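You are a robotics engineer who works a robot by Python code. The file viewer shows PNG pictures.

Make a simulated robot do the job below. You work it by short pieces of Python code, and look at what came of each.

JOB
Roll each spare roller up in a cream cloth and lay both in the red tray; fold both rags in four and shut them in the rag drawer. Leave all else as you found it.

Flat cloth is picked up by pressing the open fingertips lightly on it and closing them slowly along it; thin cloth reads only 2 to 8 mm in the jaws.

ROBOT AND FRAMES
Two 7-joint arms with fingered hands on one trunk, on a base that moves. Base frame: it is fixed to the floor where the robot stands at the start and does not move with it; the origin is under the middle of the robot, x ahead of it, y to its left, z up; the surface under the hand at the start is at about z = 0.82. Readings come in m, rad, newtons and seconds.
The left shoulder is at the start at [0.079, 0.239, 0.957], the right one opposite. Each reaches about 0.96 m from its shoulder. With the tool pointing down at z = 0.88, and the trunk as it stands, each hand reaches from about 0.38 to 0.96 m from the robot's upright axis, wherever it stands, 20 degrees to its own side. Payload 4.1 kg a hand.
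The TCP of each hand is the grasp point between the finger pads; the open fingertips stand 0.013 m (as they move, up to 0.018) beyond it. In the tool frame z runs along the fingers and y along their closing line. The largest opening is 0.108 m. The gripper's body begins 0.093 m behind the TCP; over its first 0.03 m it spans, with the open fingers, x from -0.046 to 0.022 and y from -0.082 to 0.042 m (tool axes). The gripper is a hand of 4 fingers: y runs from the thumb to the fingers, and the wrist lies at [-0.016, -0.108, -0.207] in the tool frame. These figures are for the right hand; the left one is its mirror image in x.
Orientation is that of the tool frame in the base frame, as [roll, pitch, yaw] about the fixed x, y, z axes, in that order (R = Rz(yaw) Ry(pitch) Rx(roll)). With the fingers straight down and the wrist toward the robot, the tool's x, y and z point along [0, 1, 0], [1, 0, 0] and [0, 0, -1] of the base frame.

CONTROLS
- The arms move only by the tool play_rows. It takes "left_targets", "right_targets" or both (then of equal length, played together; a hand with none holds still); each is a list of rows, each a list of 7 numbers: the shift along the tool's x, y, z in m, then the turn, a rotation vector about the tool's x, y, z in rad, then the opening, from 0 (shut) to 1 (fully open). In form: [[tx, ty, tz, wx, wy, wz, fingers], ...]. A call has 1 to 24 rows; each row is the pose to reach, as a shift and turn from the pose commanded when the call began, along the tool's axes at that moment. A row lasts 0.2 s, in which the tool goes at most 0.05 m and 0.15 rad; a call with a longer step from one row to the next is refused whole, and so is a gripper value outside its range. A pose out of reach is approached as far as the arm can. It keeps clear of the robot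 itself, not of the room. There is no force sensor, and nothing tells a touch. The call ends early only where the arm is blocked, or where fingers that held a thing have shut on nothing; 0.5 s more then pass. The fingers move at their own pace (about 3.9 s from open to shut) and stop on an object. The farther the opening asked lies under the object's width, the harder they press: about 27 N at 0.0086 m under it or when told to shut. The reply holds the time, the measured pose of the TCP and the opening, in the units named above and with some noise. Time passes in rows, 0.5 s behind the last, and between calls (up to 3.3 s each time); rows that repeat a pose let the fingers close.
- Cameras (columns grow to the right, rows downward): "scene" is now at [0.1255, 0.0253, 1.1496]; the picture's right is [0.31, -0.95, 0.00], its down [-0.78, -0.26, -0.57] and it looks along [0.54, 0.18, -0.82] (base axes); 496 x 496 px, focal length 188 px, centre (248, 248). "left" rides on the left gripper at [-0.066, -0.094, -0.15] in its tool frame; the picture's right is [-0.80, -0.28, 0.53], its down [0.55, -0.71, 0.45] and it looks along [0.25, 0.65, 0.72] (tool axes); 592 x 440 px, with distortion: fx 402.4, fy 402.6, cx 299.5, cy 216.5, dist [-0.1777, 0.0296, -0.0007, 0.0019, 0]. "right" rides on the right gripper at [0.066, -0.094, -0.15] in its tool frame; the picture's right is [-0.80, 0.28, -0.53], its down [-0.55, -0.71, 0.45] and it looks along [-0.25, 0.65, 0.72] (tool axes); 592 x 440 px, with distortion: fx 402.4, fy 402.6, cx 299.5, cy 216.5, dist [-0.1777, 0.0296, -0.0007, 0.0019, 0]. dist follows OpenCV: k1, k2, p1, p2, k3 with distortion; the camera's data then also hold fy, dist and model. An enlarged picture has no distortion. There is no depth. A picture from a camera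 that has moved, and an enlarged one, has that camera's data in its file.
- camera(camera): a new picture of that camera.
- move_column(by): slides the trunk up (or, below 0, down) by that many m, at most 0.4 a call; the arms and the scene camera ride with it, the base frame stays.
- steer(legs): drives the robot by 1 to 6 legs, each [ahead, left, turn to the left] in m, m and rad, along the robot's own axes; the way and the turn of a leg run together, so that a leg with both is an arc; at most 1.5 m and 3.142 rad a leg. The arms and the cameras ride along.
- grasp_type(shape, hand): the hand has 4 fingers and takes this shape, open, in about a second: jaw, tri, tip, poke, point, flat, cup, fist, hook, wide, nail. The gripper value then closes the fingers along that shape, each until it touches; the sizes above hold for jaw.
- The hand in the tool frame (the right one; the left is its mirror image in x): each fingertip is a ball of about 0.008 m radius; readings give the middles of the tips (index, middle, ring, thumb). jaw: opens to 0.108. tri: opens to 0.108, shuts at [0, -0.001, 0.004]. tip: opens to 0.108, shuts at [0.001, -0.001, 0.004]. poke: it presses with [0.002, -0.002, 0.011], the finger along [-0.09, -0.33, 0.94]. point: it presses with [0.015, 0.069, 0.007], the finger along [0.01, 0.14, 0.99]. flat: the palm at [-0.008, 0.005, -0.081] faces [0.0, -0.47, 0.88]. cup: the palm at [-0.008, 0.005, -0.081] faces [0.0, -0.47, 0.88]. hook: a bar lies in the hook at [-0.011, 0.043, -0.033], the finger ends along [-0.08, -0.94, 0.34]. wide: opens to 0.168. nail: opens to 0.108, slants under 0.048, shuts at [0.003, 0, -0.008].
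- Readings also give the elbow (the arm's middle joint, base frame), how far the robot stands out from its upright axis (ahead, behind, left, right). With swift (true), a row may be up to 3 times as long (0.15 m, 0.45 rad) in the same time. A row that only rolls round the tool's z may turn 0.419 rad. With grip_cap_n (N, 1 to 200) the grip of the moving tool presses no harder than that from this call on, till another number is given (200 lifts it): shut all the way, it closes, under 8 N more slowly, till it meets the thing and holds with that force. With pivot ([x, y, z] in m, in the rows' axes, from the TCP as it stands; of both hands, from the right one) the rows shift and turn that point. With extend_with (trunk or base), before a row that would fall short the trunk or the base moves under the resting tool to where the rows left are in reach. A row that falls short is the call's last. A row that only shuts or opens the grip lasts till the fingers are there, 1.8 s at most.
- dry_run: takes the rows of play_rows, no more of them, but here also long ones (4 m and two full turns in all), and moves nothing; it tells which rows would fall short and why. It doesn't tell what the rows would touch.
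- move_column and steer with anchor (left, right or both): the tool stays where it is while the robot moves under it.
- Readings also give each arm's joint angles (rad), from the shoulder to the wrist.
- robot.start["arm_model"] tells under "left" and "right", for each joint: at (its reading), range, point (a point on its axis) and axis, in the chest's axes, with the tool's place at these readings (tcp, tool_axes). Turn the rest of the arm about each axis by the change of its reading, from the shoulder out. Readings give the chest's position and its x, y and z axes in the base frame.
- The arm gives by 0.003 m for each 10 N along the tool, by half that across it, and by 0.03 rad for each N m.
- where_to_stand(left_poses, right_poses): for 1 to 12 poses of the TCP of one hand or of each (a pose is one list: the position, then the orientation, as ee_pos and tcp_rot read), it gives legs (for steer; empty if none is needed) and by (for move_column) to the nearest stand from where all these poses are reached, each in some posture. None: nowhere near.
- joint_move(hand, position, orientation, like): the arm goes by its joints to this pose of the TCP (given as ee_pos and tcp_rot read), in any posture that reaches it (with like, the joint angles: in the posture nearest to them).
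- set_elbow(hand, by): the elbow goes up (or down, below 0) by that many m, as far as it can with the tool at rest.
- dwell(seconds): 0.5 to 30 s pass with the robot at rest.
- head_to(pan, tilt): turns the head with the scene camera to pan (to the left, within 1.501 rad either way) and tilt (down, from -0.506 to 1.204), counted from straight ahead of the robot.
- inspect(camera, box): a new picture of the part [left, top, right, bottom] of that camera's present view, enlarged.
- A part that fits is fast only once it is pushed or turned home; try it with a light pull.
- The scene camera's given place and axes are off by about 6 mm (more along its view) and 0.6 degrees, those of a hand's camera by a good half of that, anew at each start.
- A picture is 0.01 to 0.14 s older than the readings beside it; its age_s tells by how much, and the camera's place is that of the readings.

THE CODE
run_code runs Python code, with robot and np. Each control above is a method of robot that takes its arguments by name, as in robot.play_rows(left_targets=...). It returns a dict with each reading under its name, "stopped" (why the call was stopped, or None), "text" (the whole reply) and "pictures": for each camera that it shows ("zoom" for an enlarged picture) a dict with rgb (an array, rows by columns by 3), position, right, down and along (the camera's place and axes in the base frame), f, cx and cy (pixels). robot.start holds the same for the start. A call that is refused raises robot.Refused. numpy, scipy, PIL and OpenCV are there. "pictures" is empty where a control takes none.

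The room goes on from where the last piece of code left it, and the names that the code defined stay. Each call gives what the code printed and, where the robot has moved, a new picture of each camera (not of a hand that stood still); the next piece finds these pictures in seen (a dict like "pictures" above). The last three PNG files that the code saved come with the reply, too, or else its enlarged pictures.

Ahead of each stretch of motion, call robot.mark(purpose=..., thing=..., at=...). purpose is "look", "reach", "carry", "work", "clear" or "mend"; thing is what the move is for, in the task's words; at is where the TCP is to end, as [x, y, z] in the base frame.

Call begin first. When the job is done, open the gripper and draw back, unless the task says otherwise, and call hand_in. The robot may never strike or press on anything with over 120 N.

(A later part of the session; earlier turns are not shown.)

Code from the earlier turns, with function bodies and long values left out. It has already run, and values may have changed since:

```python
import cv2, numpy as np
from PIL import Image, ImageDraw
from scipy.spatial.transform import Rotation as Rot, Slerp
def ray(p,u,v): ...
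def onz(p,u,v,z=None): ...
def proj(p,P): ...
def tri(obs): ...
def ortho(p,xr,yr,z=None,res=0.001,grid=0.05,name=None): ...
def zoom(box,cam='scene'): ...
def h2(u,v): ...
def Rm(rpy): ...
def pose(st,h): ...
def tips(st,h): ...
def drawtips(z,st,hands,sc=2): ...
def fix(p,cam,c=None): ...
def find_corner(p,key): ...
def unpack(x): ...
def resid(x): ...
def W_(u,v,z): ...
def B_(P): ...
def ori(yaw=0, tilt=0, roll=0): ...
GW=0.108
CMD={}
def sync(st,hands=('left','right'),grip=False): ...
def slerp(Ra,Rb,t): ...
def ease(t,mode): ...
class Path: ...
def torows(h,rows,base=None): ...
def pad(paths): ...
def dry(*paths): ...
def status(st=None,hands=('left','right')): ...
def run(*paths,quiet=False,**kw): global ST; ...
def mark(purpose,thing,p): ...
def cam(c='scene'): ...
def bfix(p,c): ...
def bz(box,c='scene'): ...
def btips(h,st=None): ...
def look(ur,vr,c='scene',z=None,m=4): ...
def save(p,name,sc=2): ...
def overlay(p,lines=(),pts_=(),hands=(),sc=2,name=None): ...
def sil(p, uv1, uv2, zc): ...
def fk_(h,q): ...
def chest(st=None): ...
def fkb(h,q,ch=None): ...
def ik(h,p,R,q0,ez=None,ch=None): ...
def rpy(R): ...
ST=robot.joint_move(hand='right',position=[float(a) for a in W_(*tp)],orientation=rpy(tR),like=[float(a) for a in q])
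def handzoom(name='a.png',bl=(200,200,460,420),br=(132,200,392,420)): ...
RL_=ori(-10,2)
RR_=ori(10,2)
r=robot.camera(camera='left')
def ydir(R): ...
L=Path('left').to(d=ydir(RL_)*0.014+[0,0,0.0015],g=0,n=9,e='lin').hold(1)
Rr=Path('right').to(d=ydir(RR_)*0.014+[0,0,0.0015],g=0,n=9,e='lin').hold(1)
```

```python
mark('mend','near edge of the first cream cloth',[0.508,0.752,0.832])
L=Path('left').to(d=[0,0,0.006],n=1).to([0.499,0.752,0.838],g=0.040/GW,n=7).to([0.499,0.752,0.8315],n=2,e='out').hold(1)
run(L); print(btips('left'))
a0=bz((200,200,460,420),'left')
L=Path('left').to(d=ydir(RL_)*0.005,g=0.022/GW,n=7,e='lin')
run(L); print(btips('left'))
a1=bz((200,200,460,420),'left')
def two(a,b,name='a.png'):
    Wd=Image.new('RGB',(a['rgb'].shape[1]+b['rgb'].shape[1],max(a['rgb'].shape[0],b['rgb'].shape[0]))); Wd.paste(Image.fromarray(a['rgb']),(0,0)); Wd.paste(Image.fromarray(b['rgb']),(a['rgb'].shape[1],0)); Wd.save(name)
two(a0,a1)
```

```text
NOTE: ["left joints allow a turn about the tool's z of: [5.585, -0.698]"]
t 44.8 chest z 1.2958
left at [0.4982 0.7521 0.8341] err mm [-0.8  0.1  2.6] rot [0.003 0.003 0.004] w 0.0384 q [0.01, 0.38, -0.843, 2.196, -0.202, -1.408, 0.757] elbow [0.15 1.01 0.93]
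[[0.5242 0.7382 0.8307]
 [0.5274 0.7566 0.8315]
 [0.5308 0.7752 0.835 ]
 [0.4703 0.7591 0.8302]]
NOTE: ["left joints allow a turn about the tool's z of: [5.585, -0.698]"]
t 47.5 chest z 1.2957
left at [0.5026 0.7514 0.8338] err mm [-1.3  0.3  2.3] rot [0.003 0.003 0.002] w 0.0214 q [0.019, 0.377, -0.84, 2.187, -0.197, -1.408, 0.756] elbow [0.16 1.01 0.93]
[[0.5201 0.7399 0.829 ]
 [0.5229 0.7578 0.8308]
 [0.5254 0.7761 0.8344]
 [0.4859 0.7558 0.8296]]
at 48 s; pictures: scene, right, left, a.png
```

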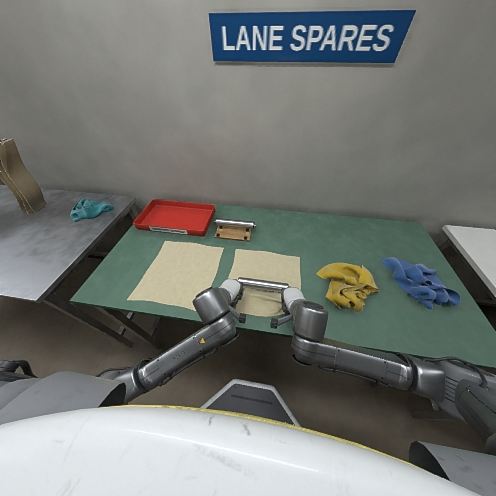

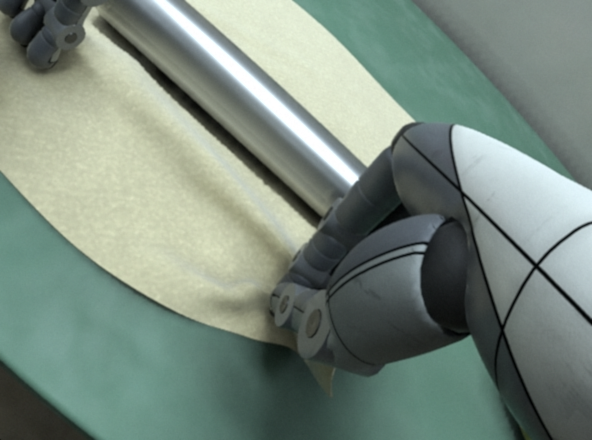

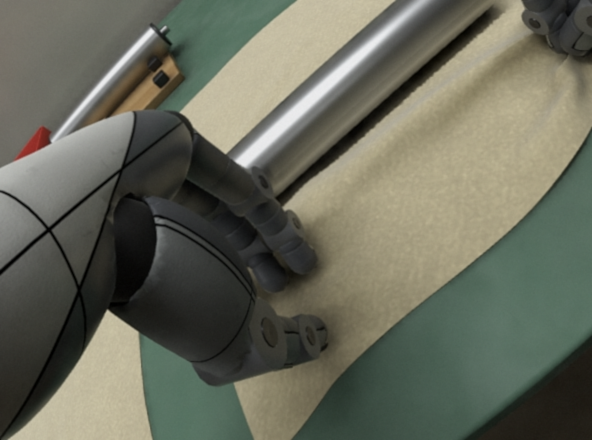

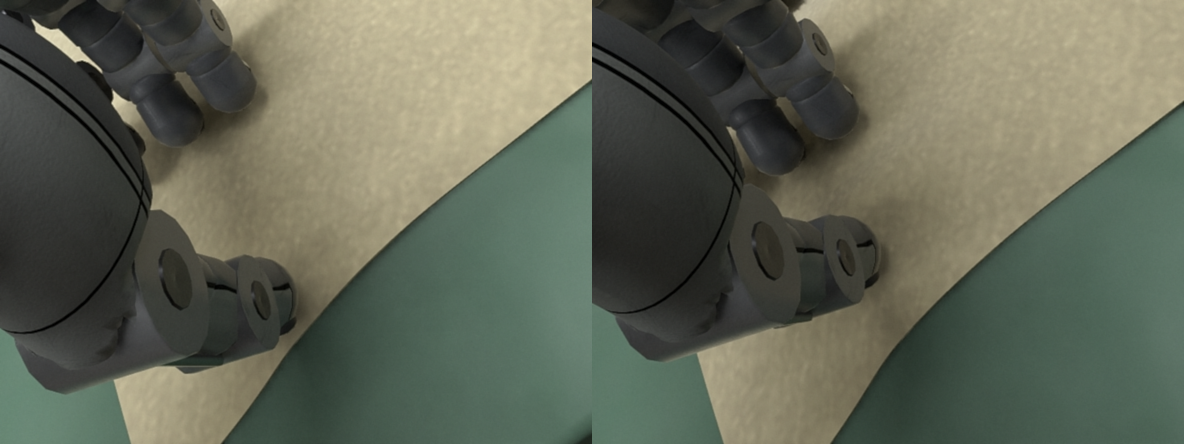

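```python
print(ST['right_grip_width'],btips('right'))
i0=ortho(a0,(0.43,0.56),(0.66,0.82),res=0.0003,grid=0.02); i1=ortho(a1,(0.43,0.56),(0.66,0.82),res=0.0003,grid=0.02)
Image.fromarray(np.hstack([i0,i1])).save('a.png')
two(bz((0,0,160,120),'right'),bz((200,220,400,400),'right'),'b.png')
two(bz((460,0,592,110),'left'),bz((230,230,390,380),'left'),'c.png')
```

```text
0.001 [[0.5144 0.5705 0.8284]
 [0.5088 0.5582 0.8319]
 [0.5097 0.541  0.8334]
 [0.5051 0.571  0.8346]]
at 48 s; pictures: a.png, b.png, c.png
```

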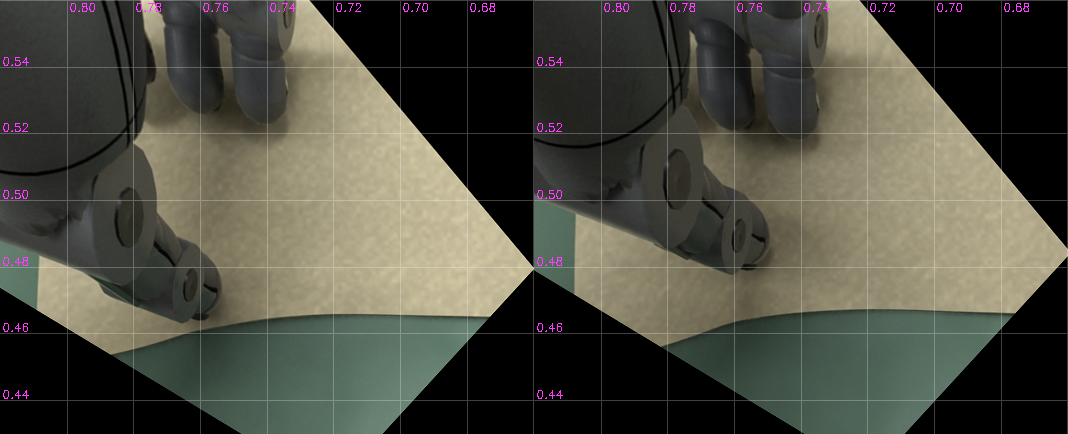

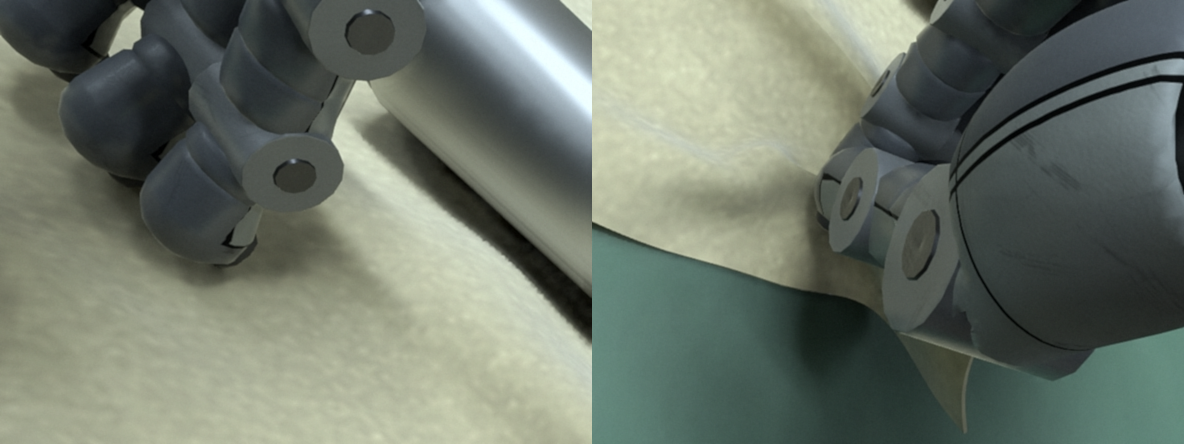

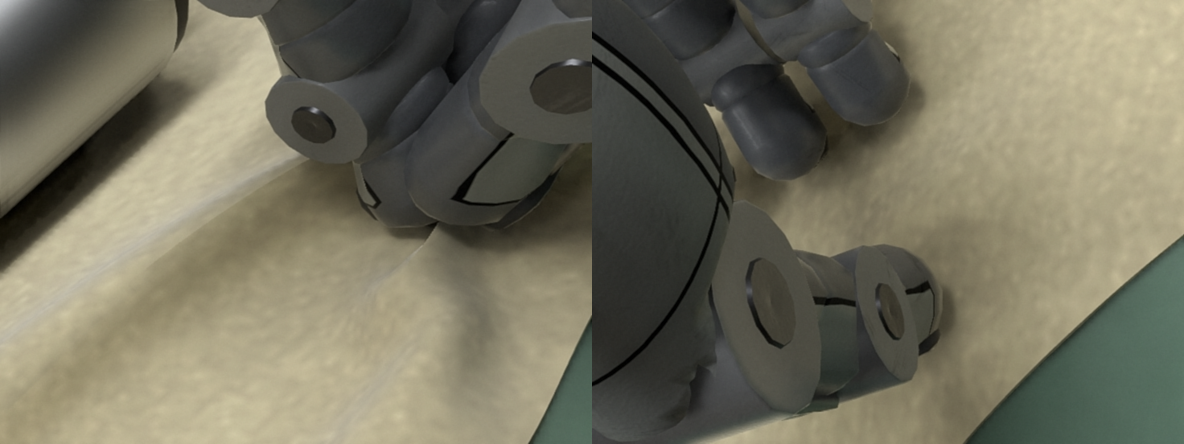

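```python
L=Path('left').to(d=[0,0,-0.003],n=2).to(d=ydir(RL_)*0.003,g=0.010/GW,n=8,e='lin')
run(L); print(btips('left'))
a2=bz((200,200,460,420),'left')
i2=ortho(a2,(0.43,0.56),(0.66,0.82),res=0.0003,grid=0.02)
Image.fromarray(np.hstack([i1,i2])).save('a.png'); two(a2,bz((0,0,160,120),'right'),'b.png')
```

```text
NOTE: ["left joints allow a turn about the tool's z of: [5.585, -0.698]"]
t 51.5 chest z 1.2958
left at [0.5058 0.7505 0.8318] err mm [-1.1 -0.1  3.3] rot [ 0.002 -0.     0.004] w 0.0085 q [0.023, 0.375, -0.836, 2.175, -0.197, -1.396, 0.756] elbow [0.16 1.01 0.93]
[[0.5125 0.7418 0.8284]
 [0.5188 0.7588 0.8295]
 [0.5182 0.777  0.8318]
 [0.4996 0.7491 0.8303]]
at 52 s; pictures: scene, left, a.png, b.png
```

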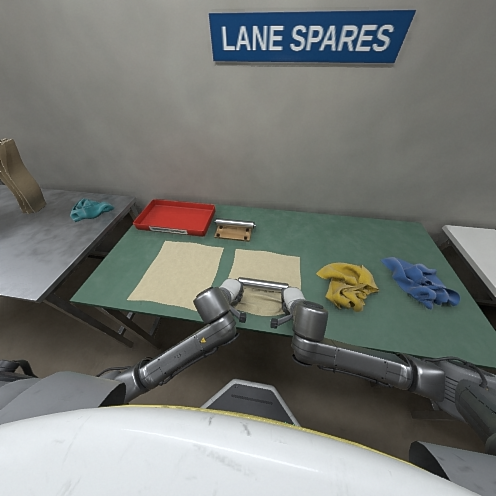

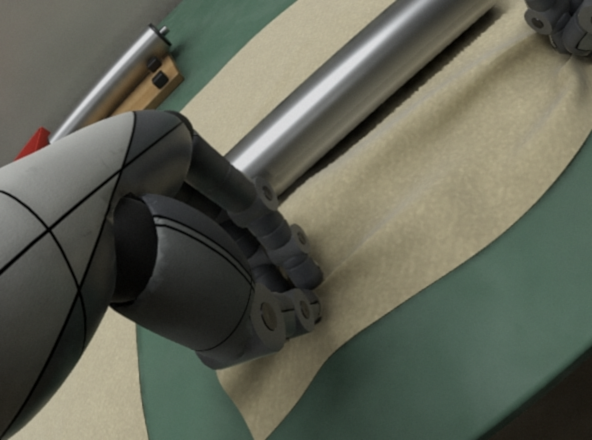

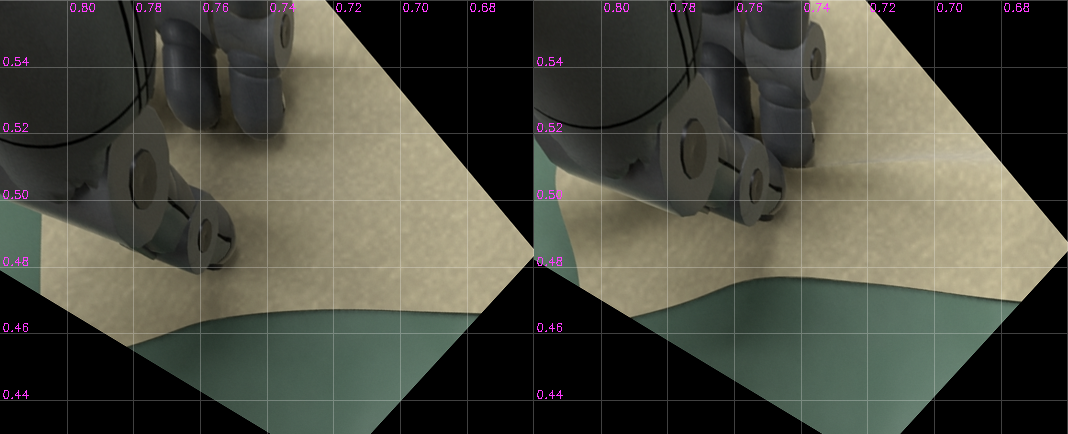

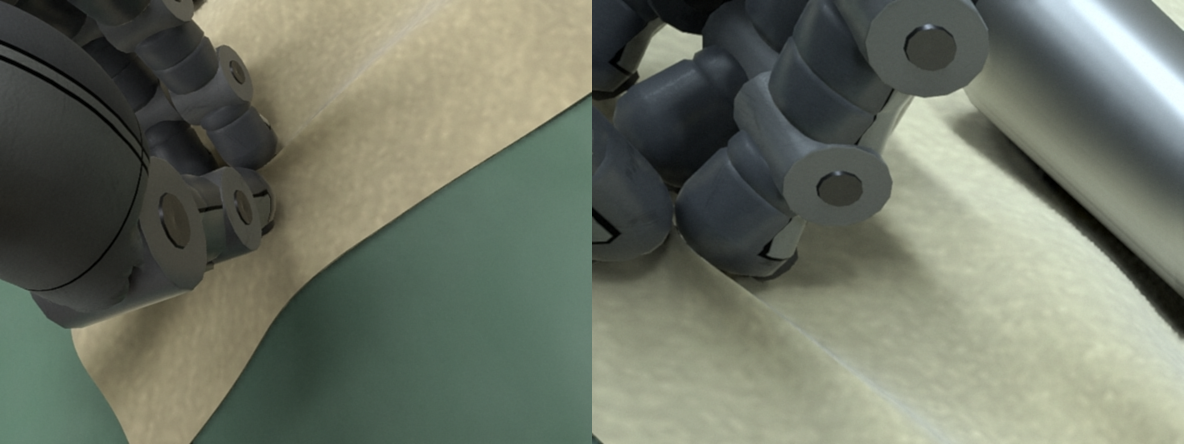

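```python
L=Path('left').to(d=[0,0,0.014],n=2).to([0.505,0.752,0.842],g=0.046/GW,n=7)
Rr=Path('right').to(d=[0,0,0.02],n=4)
run(L,Rr); print(btips('left'),btips('right'))
a2,b2=handzoom('b.png',(200,200,500,425),(92,200,392,425))
ortho(a2,(0.43,0.58),(0.66,0.84),res=0.0003,grid=0.02,name='a.png'); two(bz((440,0,592,114),'left'),bz((0,0,160,120),'right'),'c.png')
```

```text
NOTE: ["left joints allow a turn about the tool's z of: [5.585, -0.698]", "right joints allow a turn about the tool's z of: [0.698, -1.745]"]
t 55.7 chest z 1.2954
left at [0.5045 0.7516 0.8428] err mm [-0.5 -0.4  0.8] rot [0.002 0.001 0.002] w 0.0459 q [0.033, 0.382, -0.84, 2.21, -0.187, -1.436, 0.759] elbow [0.16 1.01 0.93]
right at [0.5023 0.5669 0.8515] err mm [-0.5  0.4  0.5] rot [-0.001  0.003  0.002] w 0.001 q [0.429, 0.663, -1.29, 2.248, -0.08, -1.494, 1.325] elbow [0.3  0.21 1.01]
[[0.5331 0.7382 0.8392]
 [0.5366 0.7556 0.8399]
 [0.5403 0.7738 0.8431]
 [0.4747 0.7599 0.8382]] [[0.5139 0.5697 0.8465]
 [0.5083 0.5574 0.85  ]
 [0.5092 0.5402 0.8516]
 [0.5047 0.5702 0.8527]]
at 56 s; pictures: scene, right, left, b.png, a.png, c.png
```

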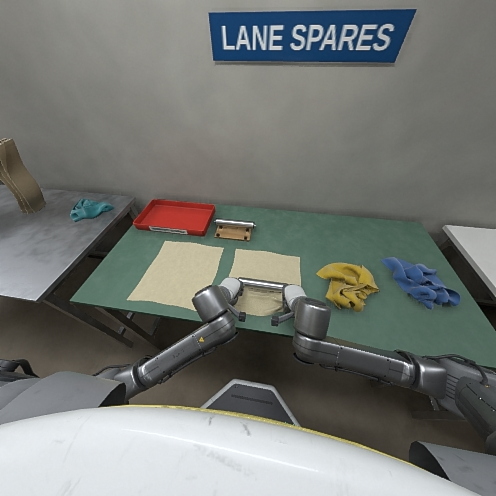

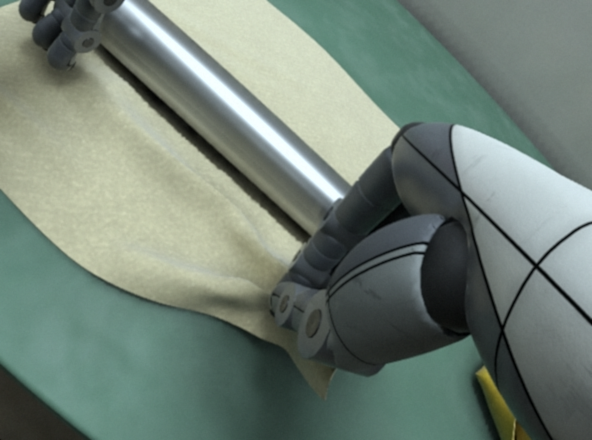

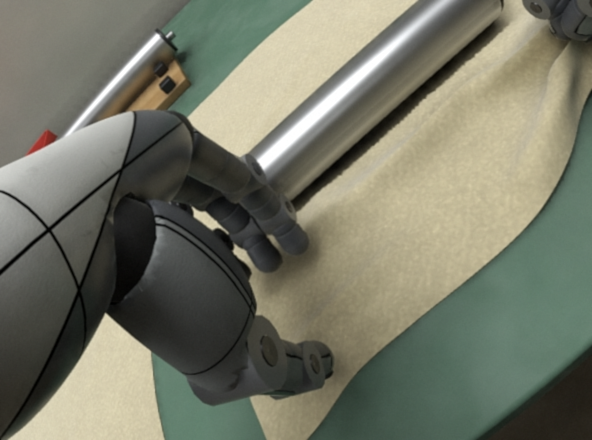

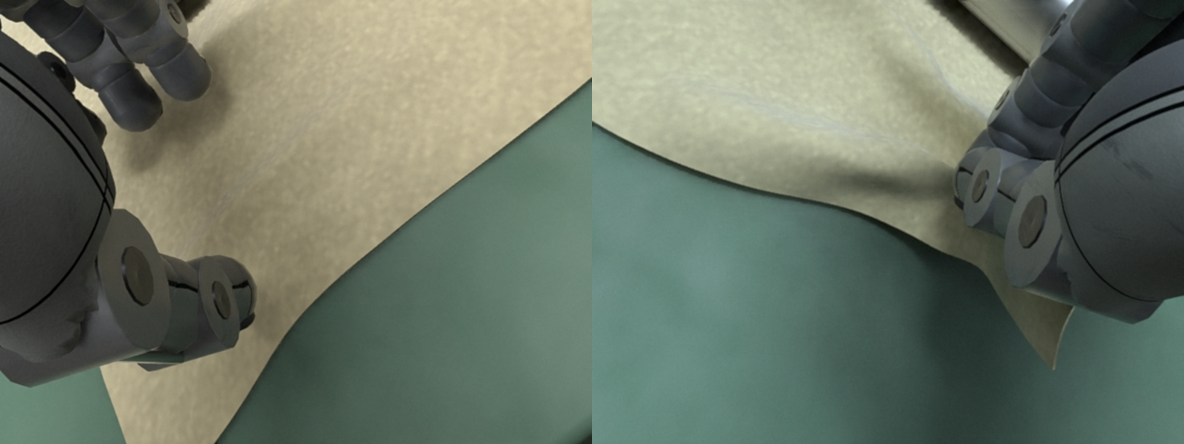

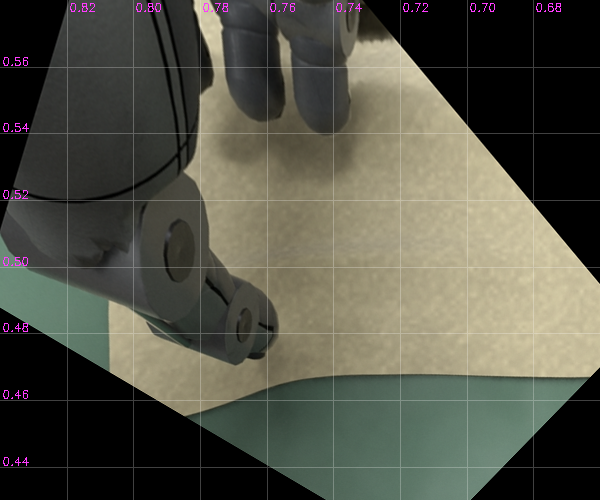

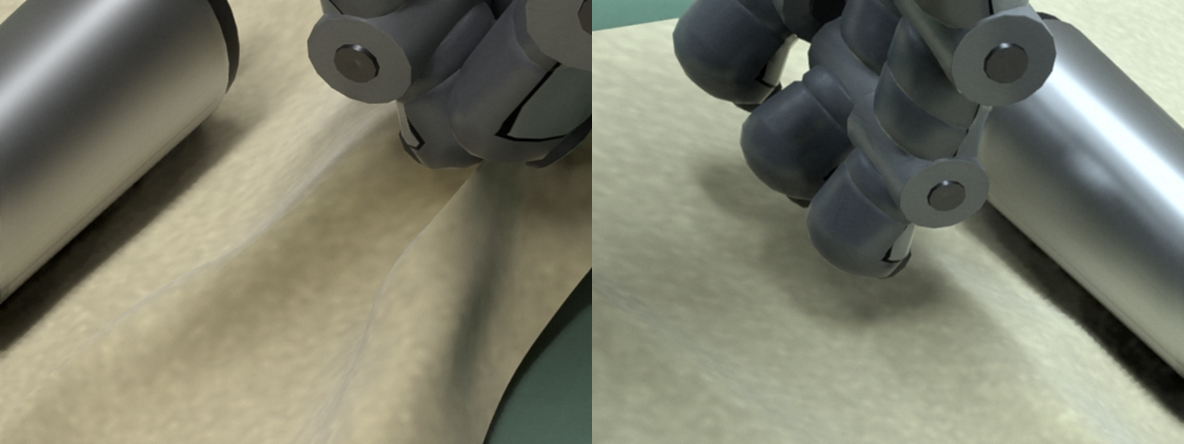

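```python
L=Path('left').to([0.504,0.752,0.8283],n=3,e='out').to(d=ydir(RL_)*0.010,g=0.0,n=16,e='lin').hold(1)
run(L,grip_cap_n=14); print(btips('left'))
a2,b2=handzoom('b.png',(200,200,500,425),(92,200,392,425))
two(bz((440,0,592,114),'left'),bz((0,0,160,120),'right'),'c.png')
```

```text
NOTE: ["left joints allow a turn about the tool's z of: [5.585, -0.698]"]
t 61.9 chest z 1.2954
left at [0.5132 0.7491 0.8315] err mm [-0.7 -1.2  3.2] rot [-0.    -0.002  0.002] w 0.0078 q [0.04, 0.375, -0.834, 2.161, -0.187, -1.393, 0.761] elbow [0.17 1.01 0.93]
[[0.5217 0.7387 0.8293]
 [0.5241 0.7568 0.8303]
 [0.5257 0.7748 0.8309]
 [0.5104 0.7478 0.8305]]
at 62 s; pictures: scene, left, b.png, c.png
```

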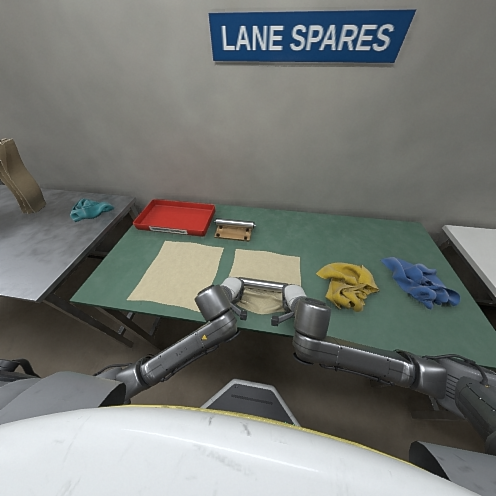

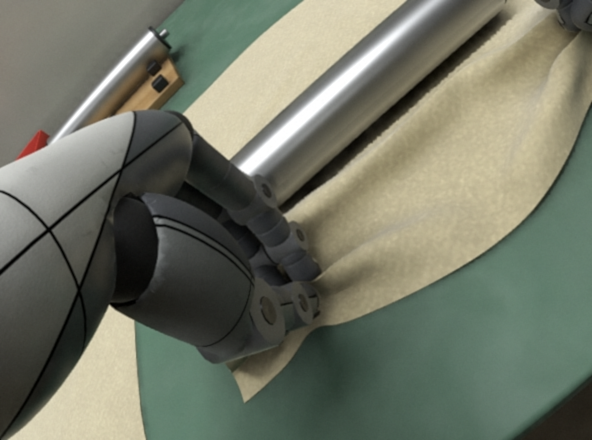

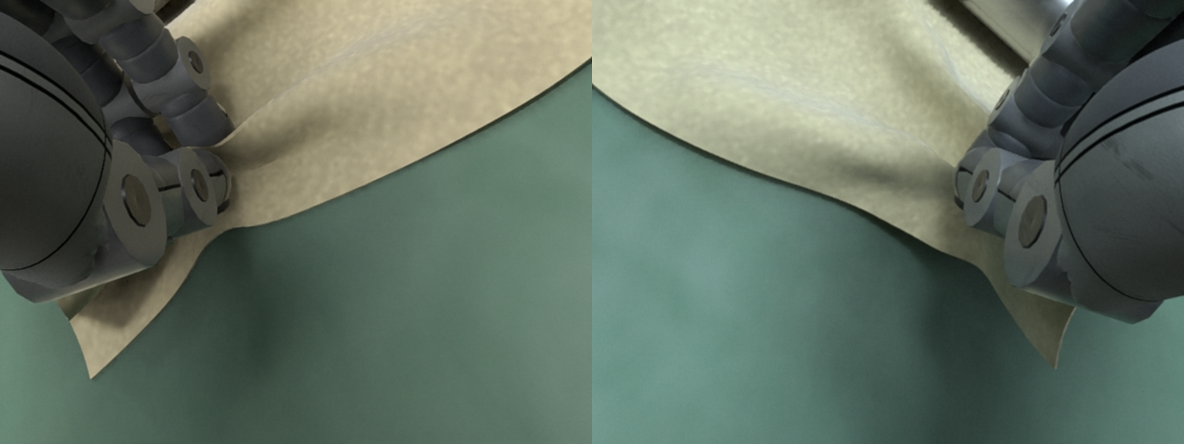

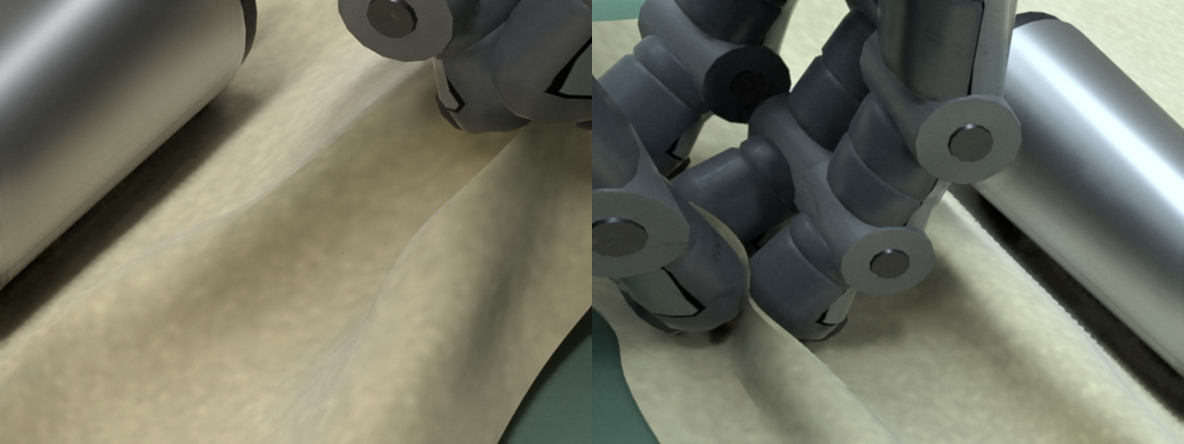

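```python
mark('work','first cream cloth, over the roller',[0.62,0.755,0.88])
L=Path('left').to([0.612,0.753,0.884],via=[[0.522,0.752,0.875],[0.565,0.753,0.90]],n=12)
Rr=Path('right').to([0.622,0.563,0.884],via=[[0.52,0.565,0.885],[0.57,0.564,0.905]],n=12)
run(L,Rr)
save(look((0.43,0.8),(0.48,0.85)),'b.png')
```

```text
NOTE: ["left joints allow a turn about the tool's z of: [4.538, -0.698]", "right joints allow a turn about the tool's z of: [0.873, -4.538]"]
t 65.4 chest z 1.2955
left at [0.6114 0.7522 0.8848] err mm [-0.6 -0.8  0.8] rot [0.    0.    0.002] w 0.0071 q [0.283, 0.349, -0.703, 2.068, 0.026, -1.489, 0.705] elbow [0.27 0.99 0.95]
right at [0.6218 0.5634 0.8845] err mm [-0.2  0.4  0.5] rot [ 0.    -0.002  0.002] w 0.001 q [0.623, 0.663, -1.148, 2.068, 0.185, -1.381, 1.239] elbow [0.37 0.22 1.05]
at 66 s; pictures: scene, right, left, b.png
```

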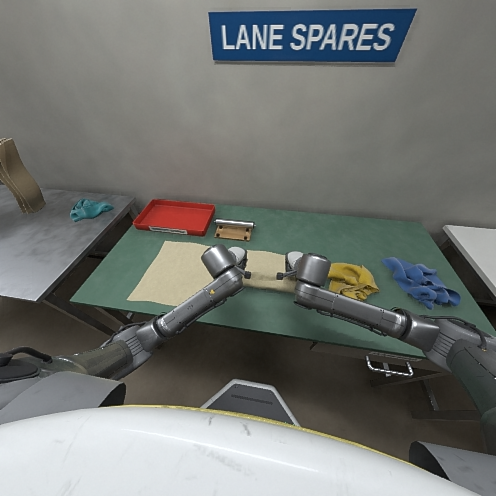

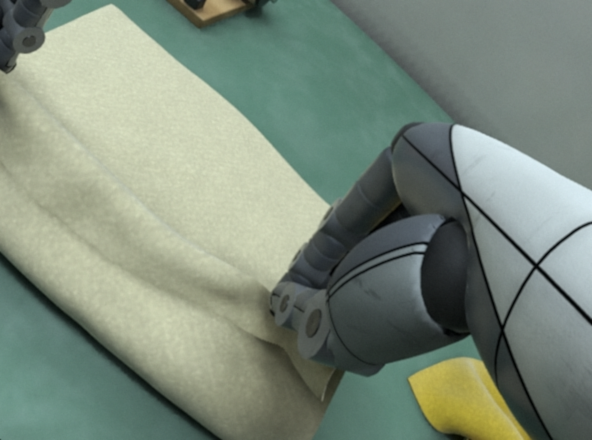

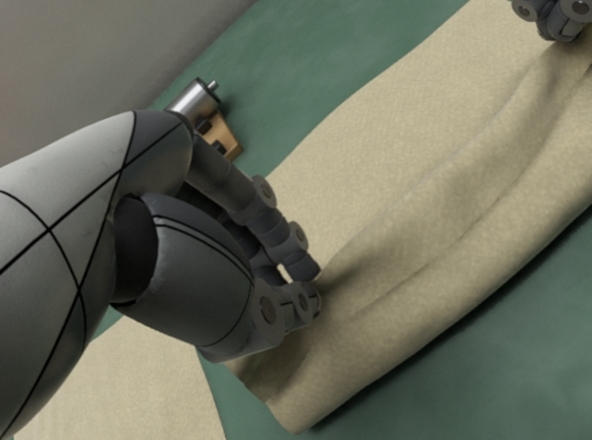

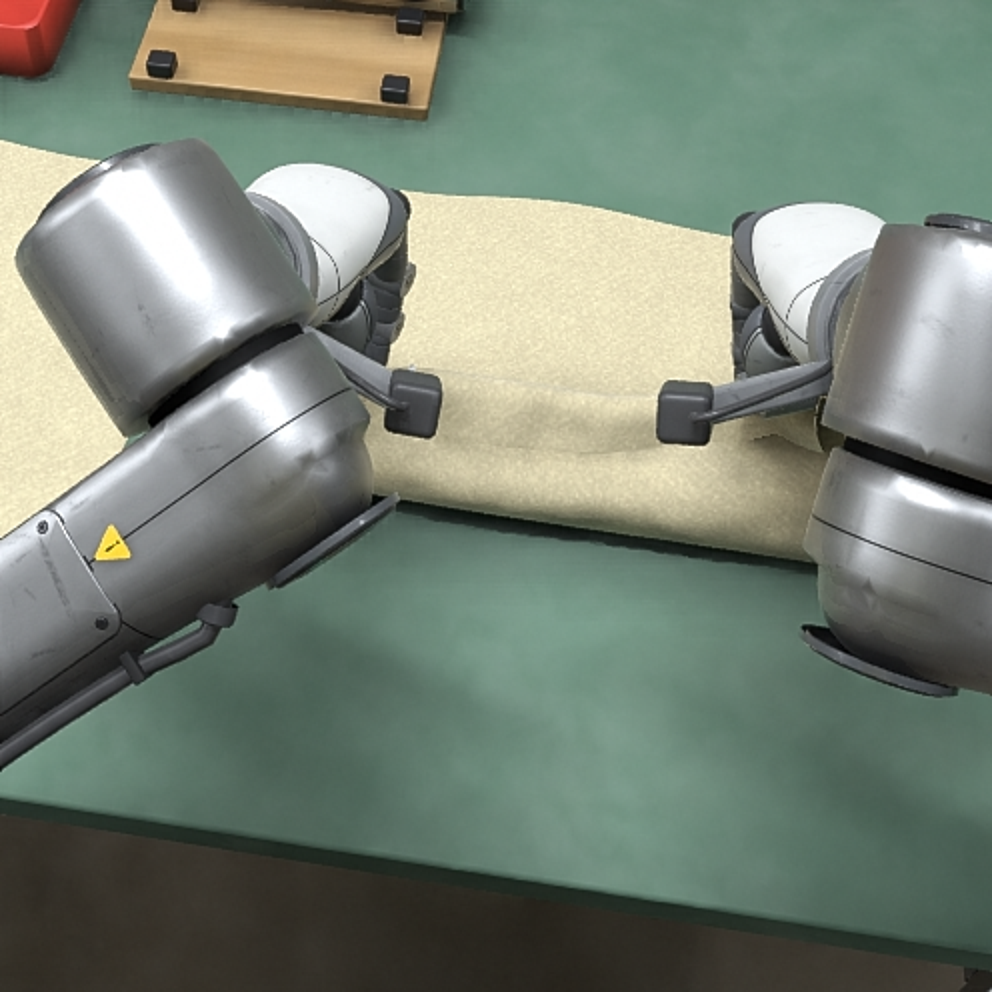

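```python
L=Path('left').to([0.640,0.753,0.866],via=[[0.632,0.753,0.882]],n=6,e='out')
Rr=Path('right').to([0.650,0.563,0.866],via=[[0.642,0.563,0.882]],n=6,e='out')
run(L,Rr,quiet=True)
s_=look((0.43,0.8),(0.48,0.85)); l_=cam('left'); r_=cam('right'); two(l_,r_,'a.png')
mark('clear','first cream cloth',[0.62,0.77,0.93])
L=Path('left').to(g=0.022/GW,d=[0.004,0,0.002],n=4).to([0.63,0.775,0.925],g=0.04/GW,n=4)
Rr=Path('right').to(g=0.022/GW,d=[0.004,0,0.002],n=4).to([0.63,0.52,0.925],g=0.04/GW,n=4)
run(L,Rr)
save(look((0.43,0.8),(0.48,0.85)),'b.png')
```

```text
NOTE: ["left joints allow a turn about the tool's z of: [4.363, -0.698]", "right joints allow a turn about the tool's z of: [0.873, -1.222]"]
NOTE: ["left joints allow a turn about the tool's z of: [4.363, -1.047]", "right joints allow a turn about the tool's z of: [0.873, -4.363]"]
t 74.4 chest z 1.2954
left at [0.629  0.7746 0.9256] err mm [-1.  -0.4  0.6] rot [-0.    -0.002  0.002] w 0.0367 q [0.342, 0.379, -0.623, 2.119, 0.122, -1.571, 0.67] elbow [0.29 1.   0.96]
right at [0.6297 0.5202 0.925 ] err mm [-0.3  0.2  0. ] rot [ 0.    -0.002  0.002] w 0.0374 q [0.639, 0.784, -1.072, 2.164, 0.29, -1.382, 1.203] elbow [0.36 0.18 1.08]
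at 74 s; pictures: scene, right, left, a.png, b.png
```

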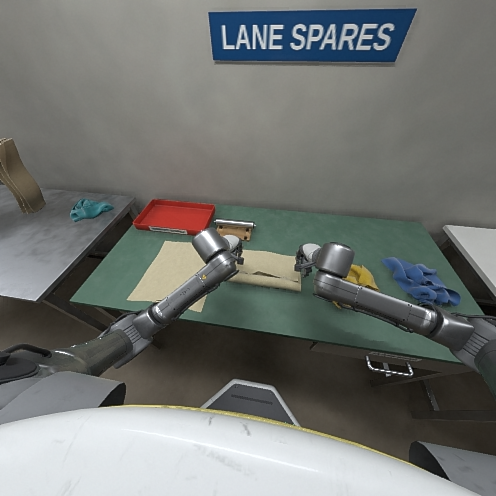

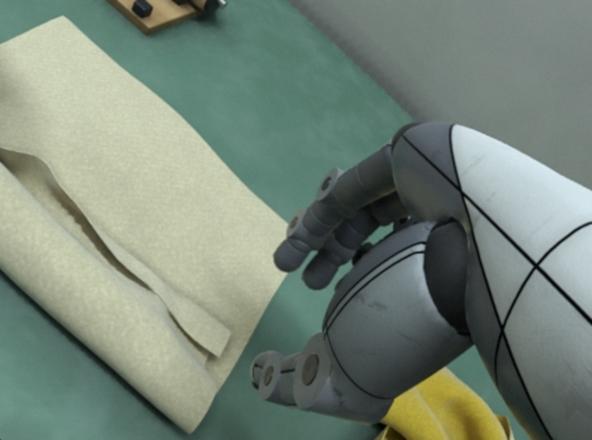

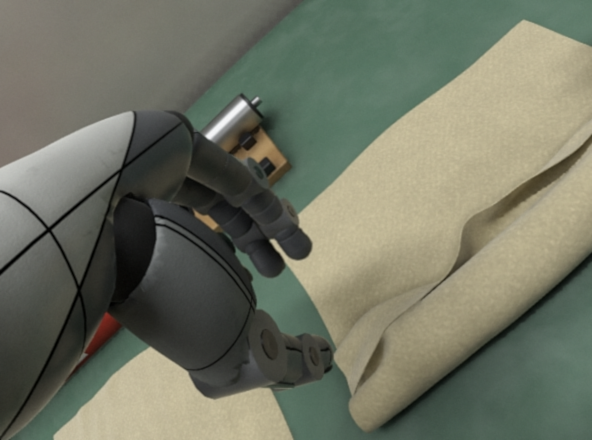

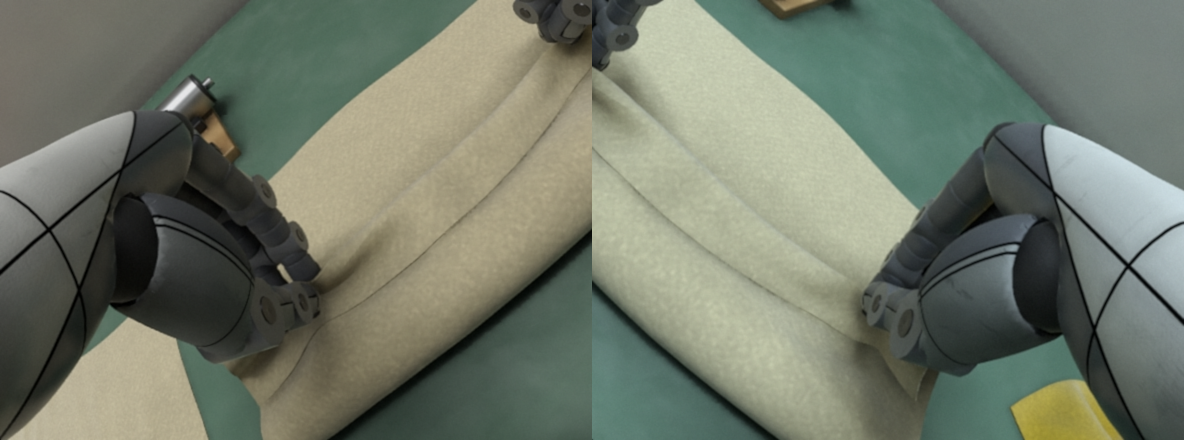

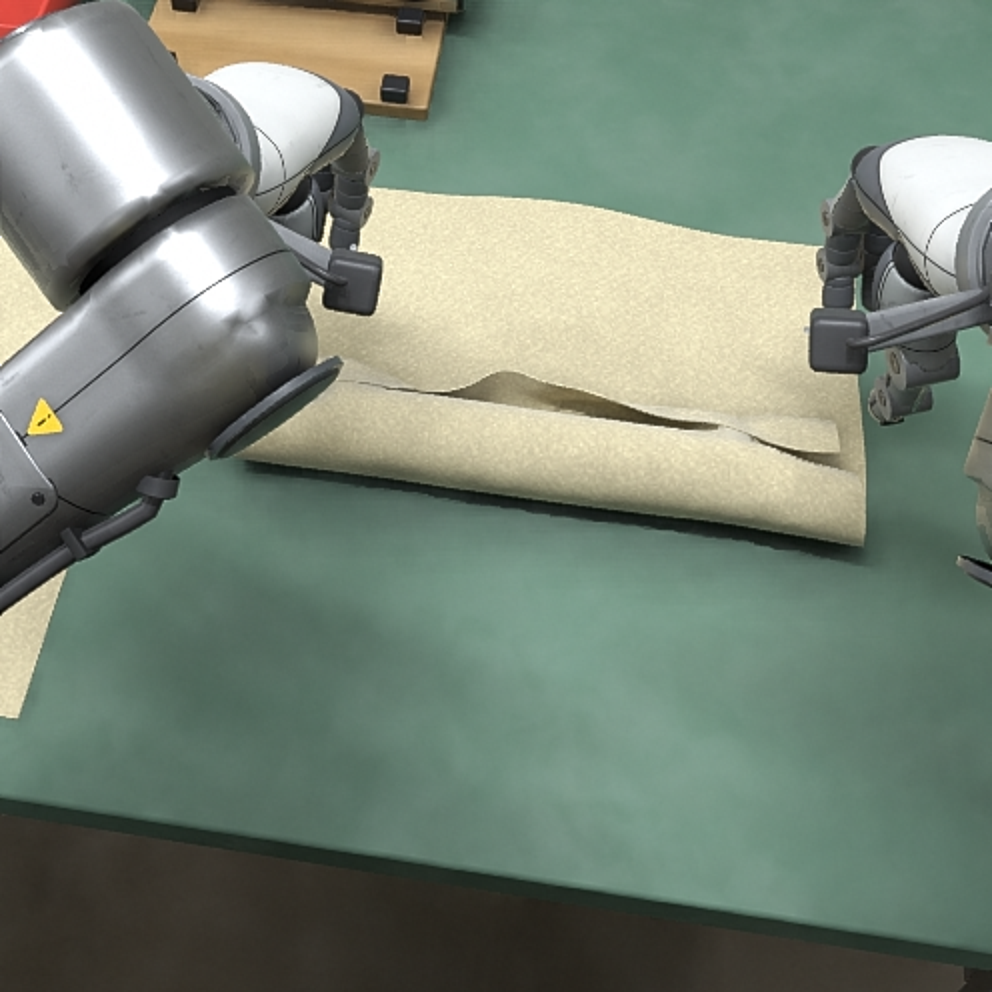

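```python
mark('reach','first roll',[0.6,0.66,0.83])
ST=robot.grasp_type(shape='flat',hand='right'); CMD['right']=(*CMD['right'][:2],1.0)
print(ST['text']); 
n_=np.array([0,-0.47,0.88]); n_/=np.linalg.norm(n_); f_=np.array([0,n_[2],-n_[1]])
palm=np.array([-0.008,0.005,-0.081])
for t in ST['right_fingertips']: t=np.array(t)-palm; print(t[0].round(4),(t@f_).round(4),(t@n_).round(4))
ps=look((0.43,0.8),(0.48,0.85)); ortho(ps,(0.5,0.85),(0.45,0.9),z=0.841,res=0.0006,name='a.png')
save(look((0.5,0.8),(0.42,0.62),z=0.93),'b.png')
```

```text
t: 75.3
left_ee_pos: [0.6751, 0.7343, 0.9258]
left_tcp_rot: [3.107, 0.0, 1.337]
left_grip_width: 0.0367
left_shape: jaw
left_fingertips: [[-0.0097, 0.0281, 0.0049], [0.0084, 0.0278, 0.0052], [0.0279, 0.028, 0.0], [0.0016, -0.0278, 0.0026]]
left_joint angles: [0.344, 0.379, -0.623, 2.119, 0.122, -1.573, 0.67]
left_elbow: [0.351, 0.983, 0.964]
right_ee_pos: [0.6604, 0.4812, 0.9249]
right_tcp_rot: [3.105, 0.0, 1.686]
right_grip_width: 0.1037
right_shape: flat
right_fingertips: [[0.0124, 0.0991, -0.0211], [-0.011, 0.1065, -0.0127], [-0.0341, 0.097, -0.0178], [0.0149, 0.0528, -0.0294]]
right_joint angles: [0.639, 0.782, -1.072, 2.164, 0.291, -1.384, 1.201]
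right_elbow: [0.376, 0.161, 1.084]
trunk travel left (down, up): [-0.802, 0.138]
robot x, y, heading: [0.0925, 0.644, -0.055]
stands out: [0.69, 0.29, 0.43, 0.54]
chest position: [0.104, 0.6429, 1.2954]
chest axes: [[0.9981, -0.0611, -0.0035], [0.0611, 0.9981, 0.0003], [0.0034, -0.0005, 1.0]]
head pan, tilt: [0.15, 0.85]
0.0204 0.1112 0.0085
-0.003 0.1217 0.0124
-0.0261 0.1109 0.0124
0.0229 0.0665 0.023
at 75 s; pictures: scene, right, a.png, b.png
```

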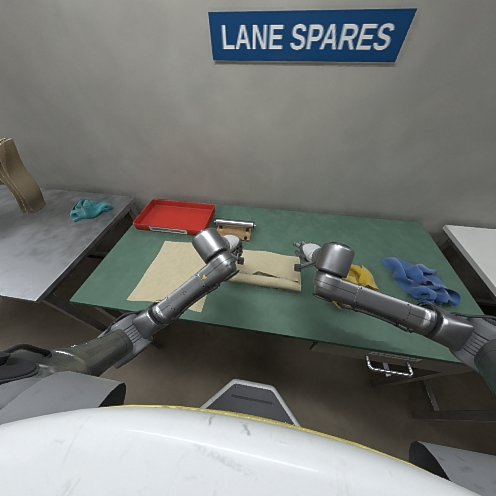

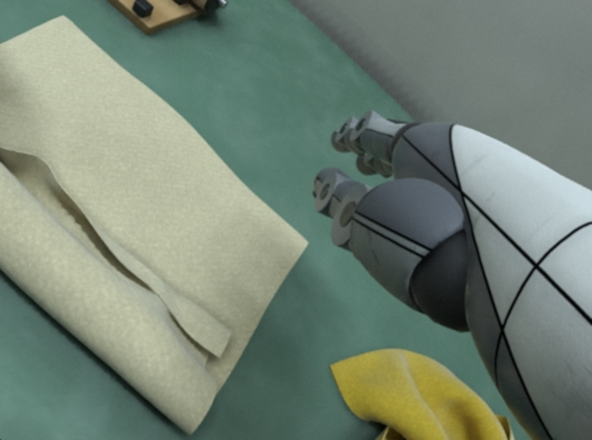

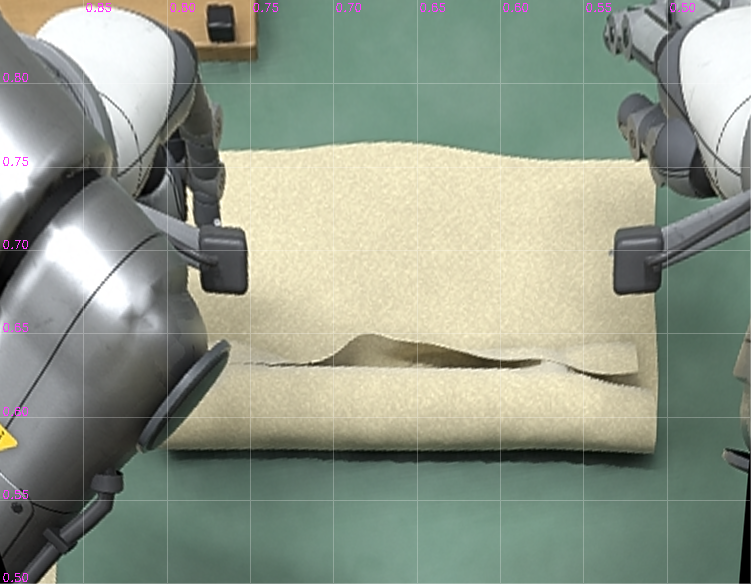

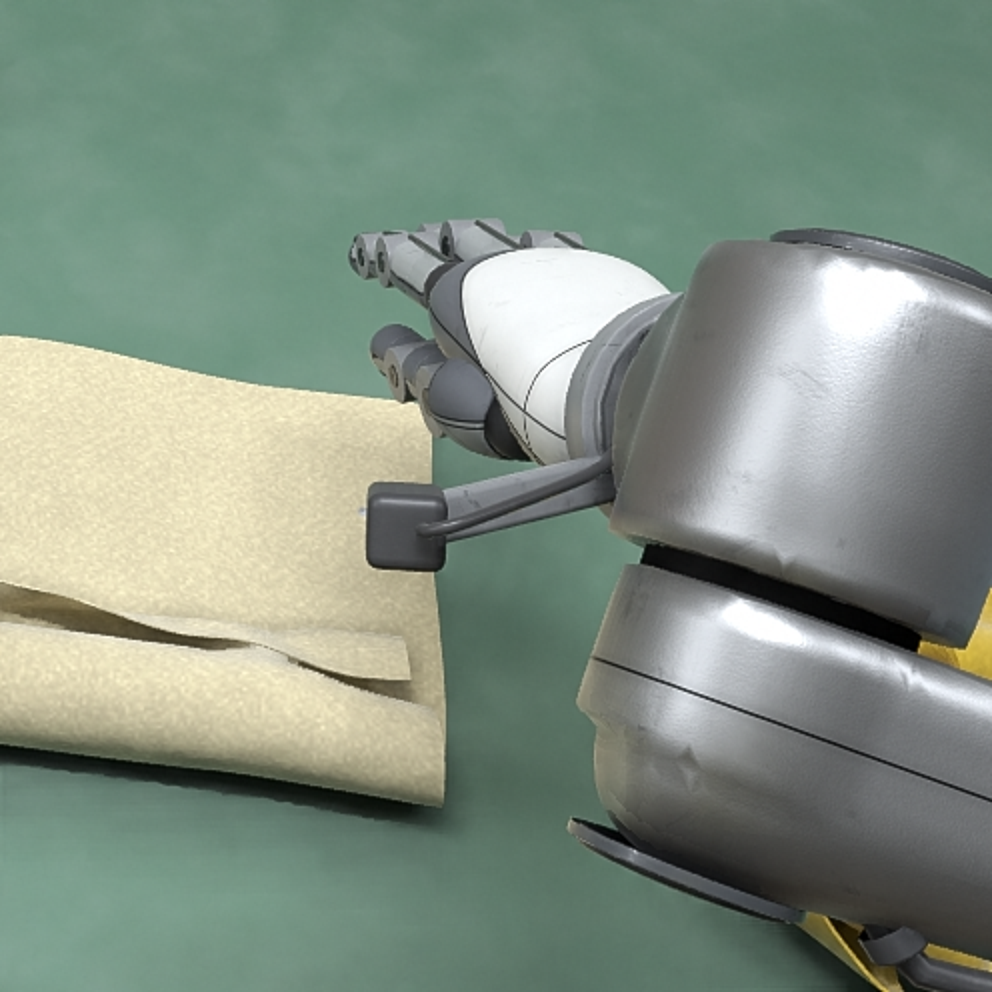

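```python
MT={'right':np.array([-0.011,0.1065,-0.0127]),'left':np.array([0.011,0.1065,-0.0127])}
RF=ori(0,28,0); 
RF=Rot.from_euler('x',-4.5,degrees=True).as_matrix()@RF
print([(RF@np.array(t)).round(4) for t in ST['right_fingertips']])
def stroke(P,uc,vc,Rr_=0.020,zc=0.841,dl=0.003,phi0=-35,s=0.026,first=False,R=None,lift=0.014):
    R=RF if R is None else R; off=R@MT[P.h]; rho=Rr_+0.007
    def at(c,phi,rad,s_=0):
        a=np.radians(phi); return np.array([c+rad*np.sin(a)+s_*np.cos(a),vc,zc+rad*np.cos(a)-s_*np.sin(a)])-off
    pre=at(uc,phi0,rho+0.004)
    if first: P.to(pre,R,via=[pre+[-0.01,0,0.06]],n=first)
    else: P.to(pre,R,via=[np.array([pre[0],vc-off[1],P.cur[0][2]+0.008])],n=3)
    P.add(at(uc,phi0,rho-dl*0.5))
    for ph in np.linspace(phi0,10,4)[1:]:
        c=uc+rho*np.radians(ph-phi0); P.add(at(c,ph,rho-dl))
    for k in (0.4,0.75,1.0): P.add(at(c+s*k,10,rho-dl,s*k))
    P.to(d=[0,0,lift*0.4],n=1); P.to(d=[-0.002,0,lift*0.6+0.004],n=1)
    return c+s
Rr=Path('right'); e=stroke(Rr,0.6045,0.659,first=9); print(e)
L=Path('left').to([0.70,0.90,0.95],ori(-25,10),0.07/GW,n=7)
dry(L,Rr)
for row in Rr.rows[8::4]: print(ik('right',row[0],row[1],np.array(ST['right_joint angles']),1.0))
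```

```text
[array([0.0776, 0.0175, 0.064 ]), array([ 0.0881, -0.0062,  0.0619]), array([ 0.0773, -0.0292,  0.0637]), array([0.0328, 0.0188, 0.0494])]
0.6517057504117312
18 rows; every row is in reach
left fingertips at the last pose, as now bent (base frame): [[0.773, 0.834, 0.951], [0.782, 0.85, 0.952], [0.79, 0.867, 0.956], [0.73, 0.87, 0.943]]
right fingertips at the last pose, as now bent (base frame): [[0.709, 0.64, 0.88], [0.719, 0.616, 0.879], [0.706, 0.594, 0.88], [0.665, 0.644, 0.865]]
(array([ 0.6626,  0.3274, -1.845 ,  1.8089, -0.5082, -1.7926,  1.9103]), np.float64(5.21199800270861e-07), np.float64(4.838989352707838e-06), array([0.3738, 0.3374, 0.9998]), np.float64(0.21448242375406057))
(array([ 0.6481,  0.344 , -1.7351,  1.7403, -0.5126, -1.6672,  1.8529]), np.float64(4.623800565842332e-07), np.float64(4.5984144541247485e-06), array([0.372 , 0.3315, 0.9999]), np.float64(0.33993659389965525))
(array([ 0.6388,  0.3446, -1.6092,  1.6502, -0.5079, -1.5276,  1.7869]), np.float64(4.2922354432598975e-07), np.float64(4.38298066363433e-06), array([0.3721, 0.3317, 0.9999]), np.float64(0.4795338813770331))
at 75 s; pictures: scene
```

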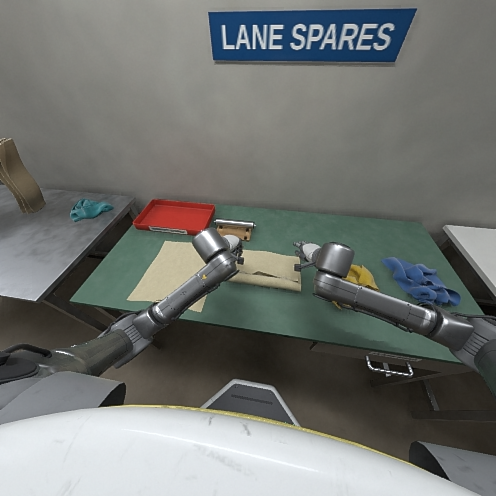

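```python
Rr=Path('right'); e=stroke(Rr,0.6045,0.659,first=9); tail=Rr.rows[-2:]; Rr.rows=Rr.rows[:-2]; Rr.cur=Rr.rows[-1]
L=Path('left').to([0.70,0.88,0.95],ori(-15,10),0.07/GW,n=6)
mark('work','first roll',Rr.cur[0])
run(L,Rr); print(btips('right'))
ps=look((0.5,0.8),(0.48,0.85)); save(ps,'b.png'); save(cam('left'),'a.png')
```

```text
NOTE: ["left joints allow a turn about the tool's z of: [4.014, -1.92]", "right joints allow a turn about the tool's z of: [1.047, -2.443]"]
t 79.6 chest z 1.2956
left at [0.699  0.8799 0.9507] err mm [-1.  -0.1  0.7] rot [0.002 0.001 0.   ] w 0.0724 q [0.34, 0.586, -0.424, 2.037, 0.372, -1.264, 0.476] elbow [0.29 1.08 1.  ]
right at [0.5935 0.6657 0.7982] err mm [ 0.1  0.6 -0. ] rot [-0.001 -0.002 -0.001] w 0.0 q [0.501, 0.318, -1.459, 1.62, -0.632, -1.438, 1.663] elbow [0.33 0.33 0.97]
[[0.6736 0.6829 0.8688]
 [0.6852 0.661  0.8707]
 [0.6736 0.6366 0.8736]
 [0.6264 0.6835 0.8498]]
at 80 s; pictures: scene, right, left, b.png, a.png
```

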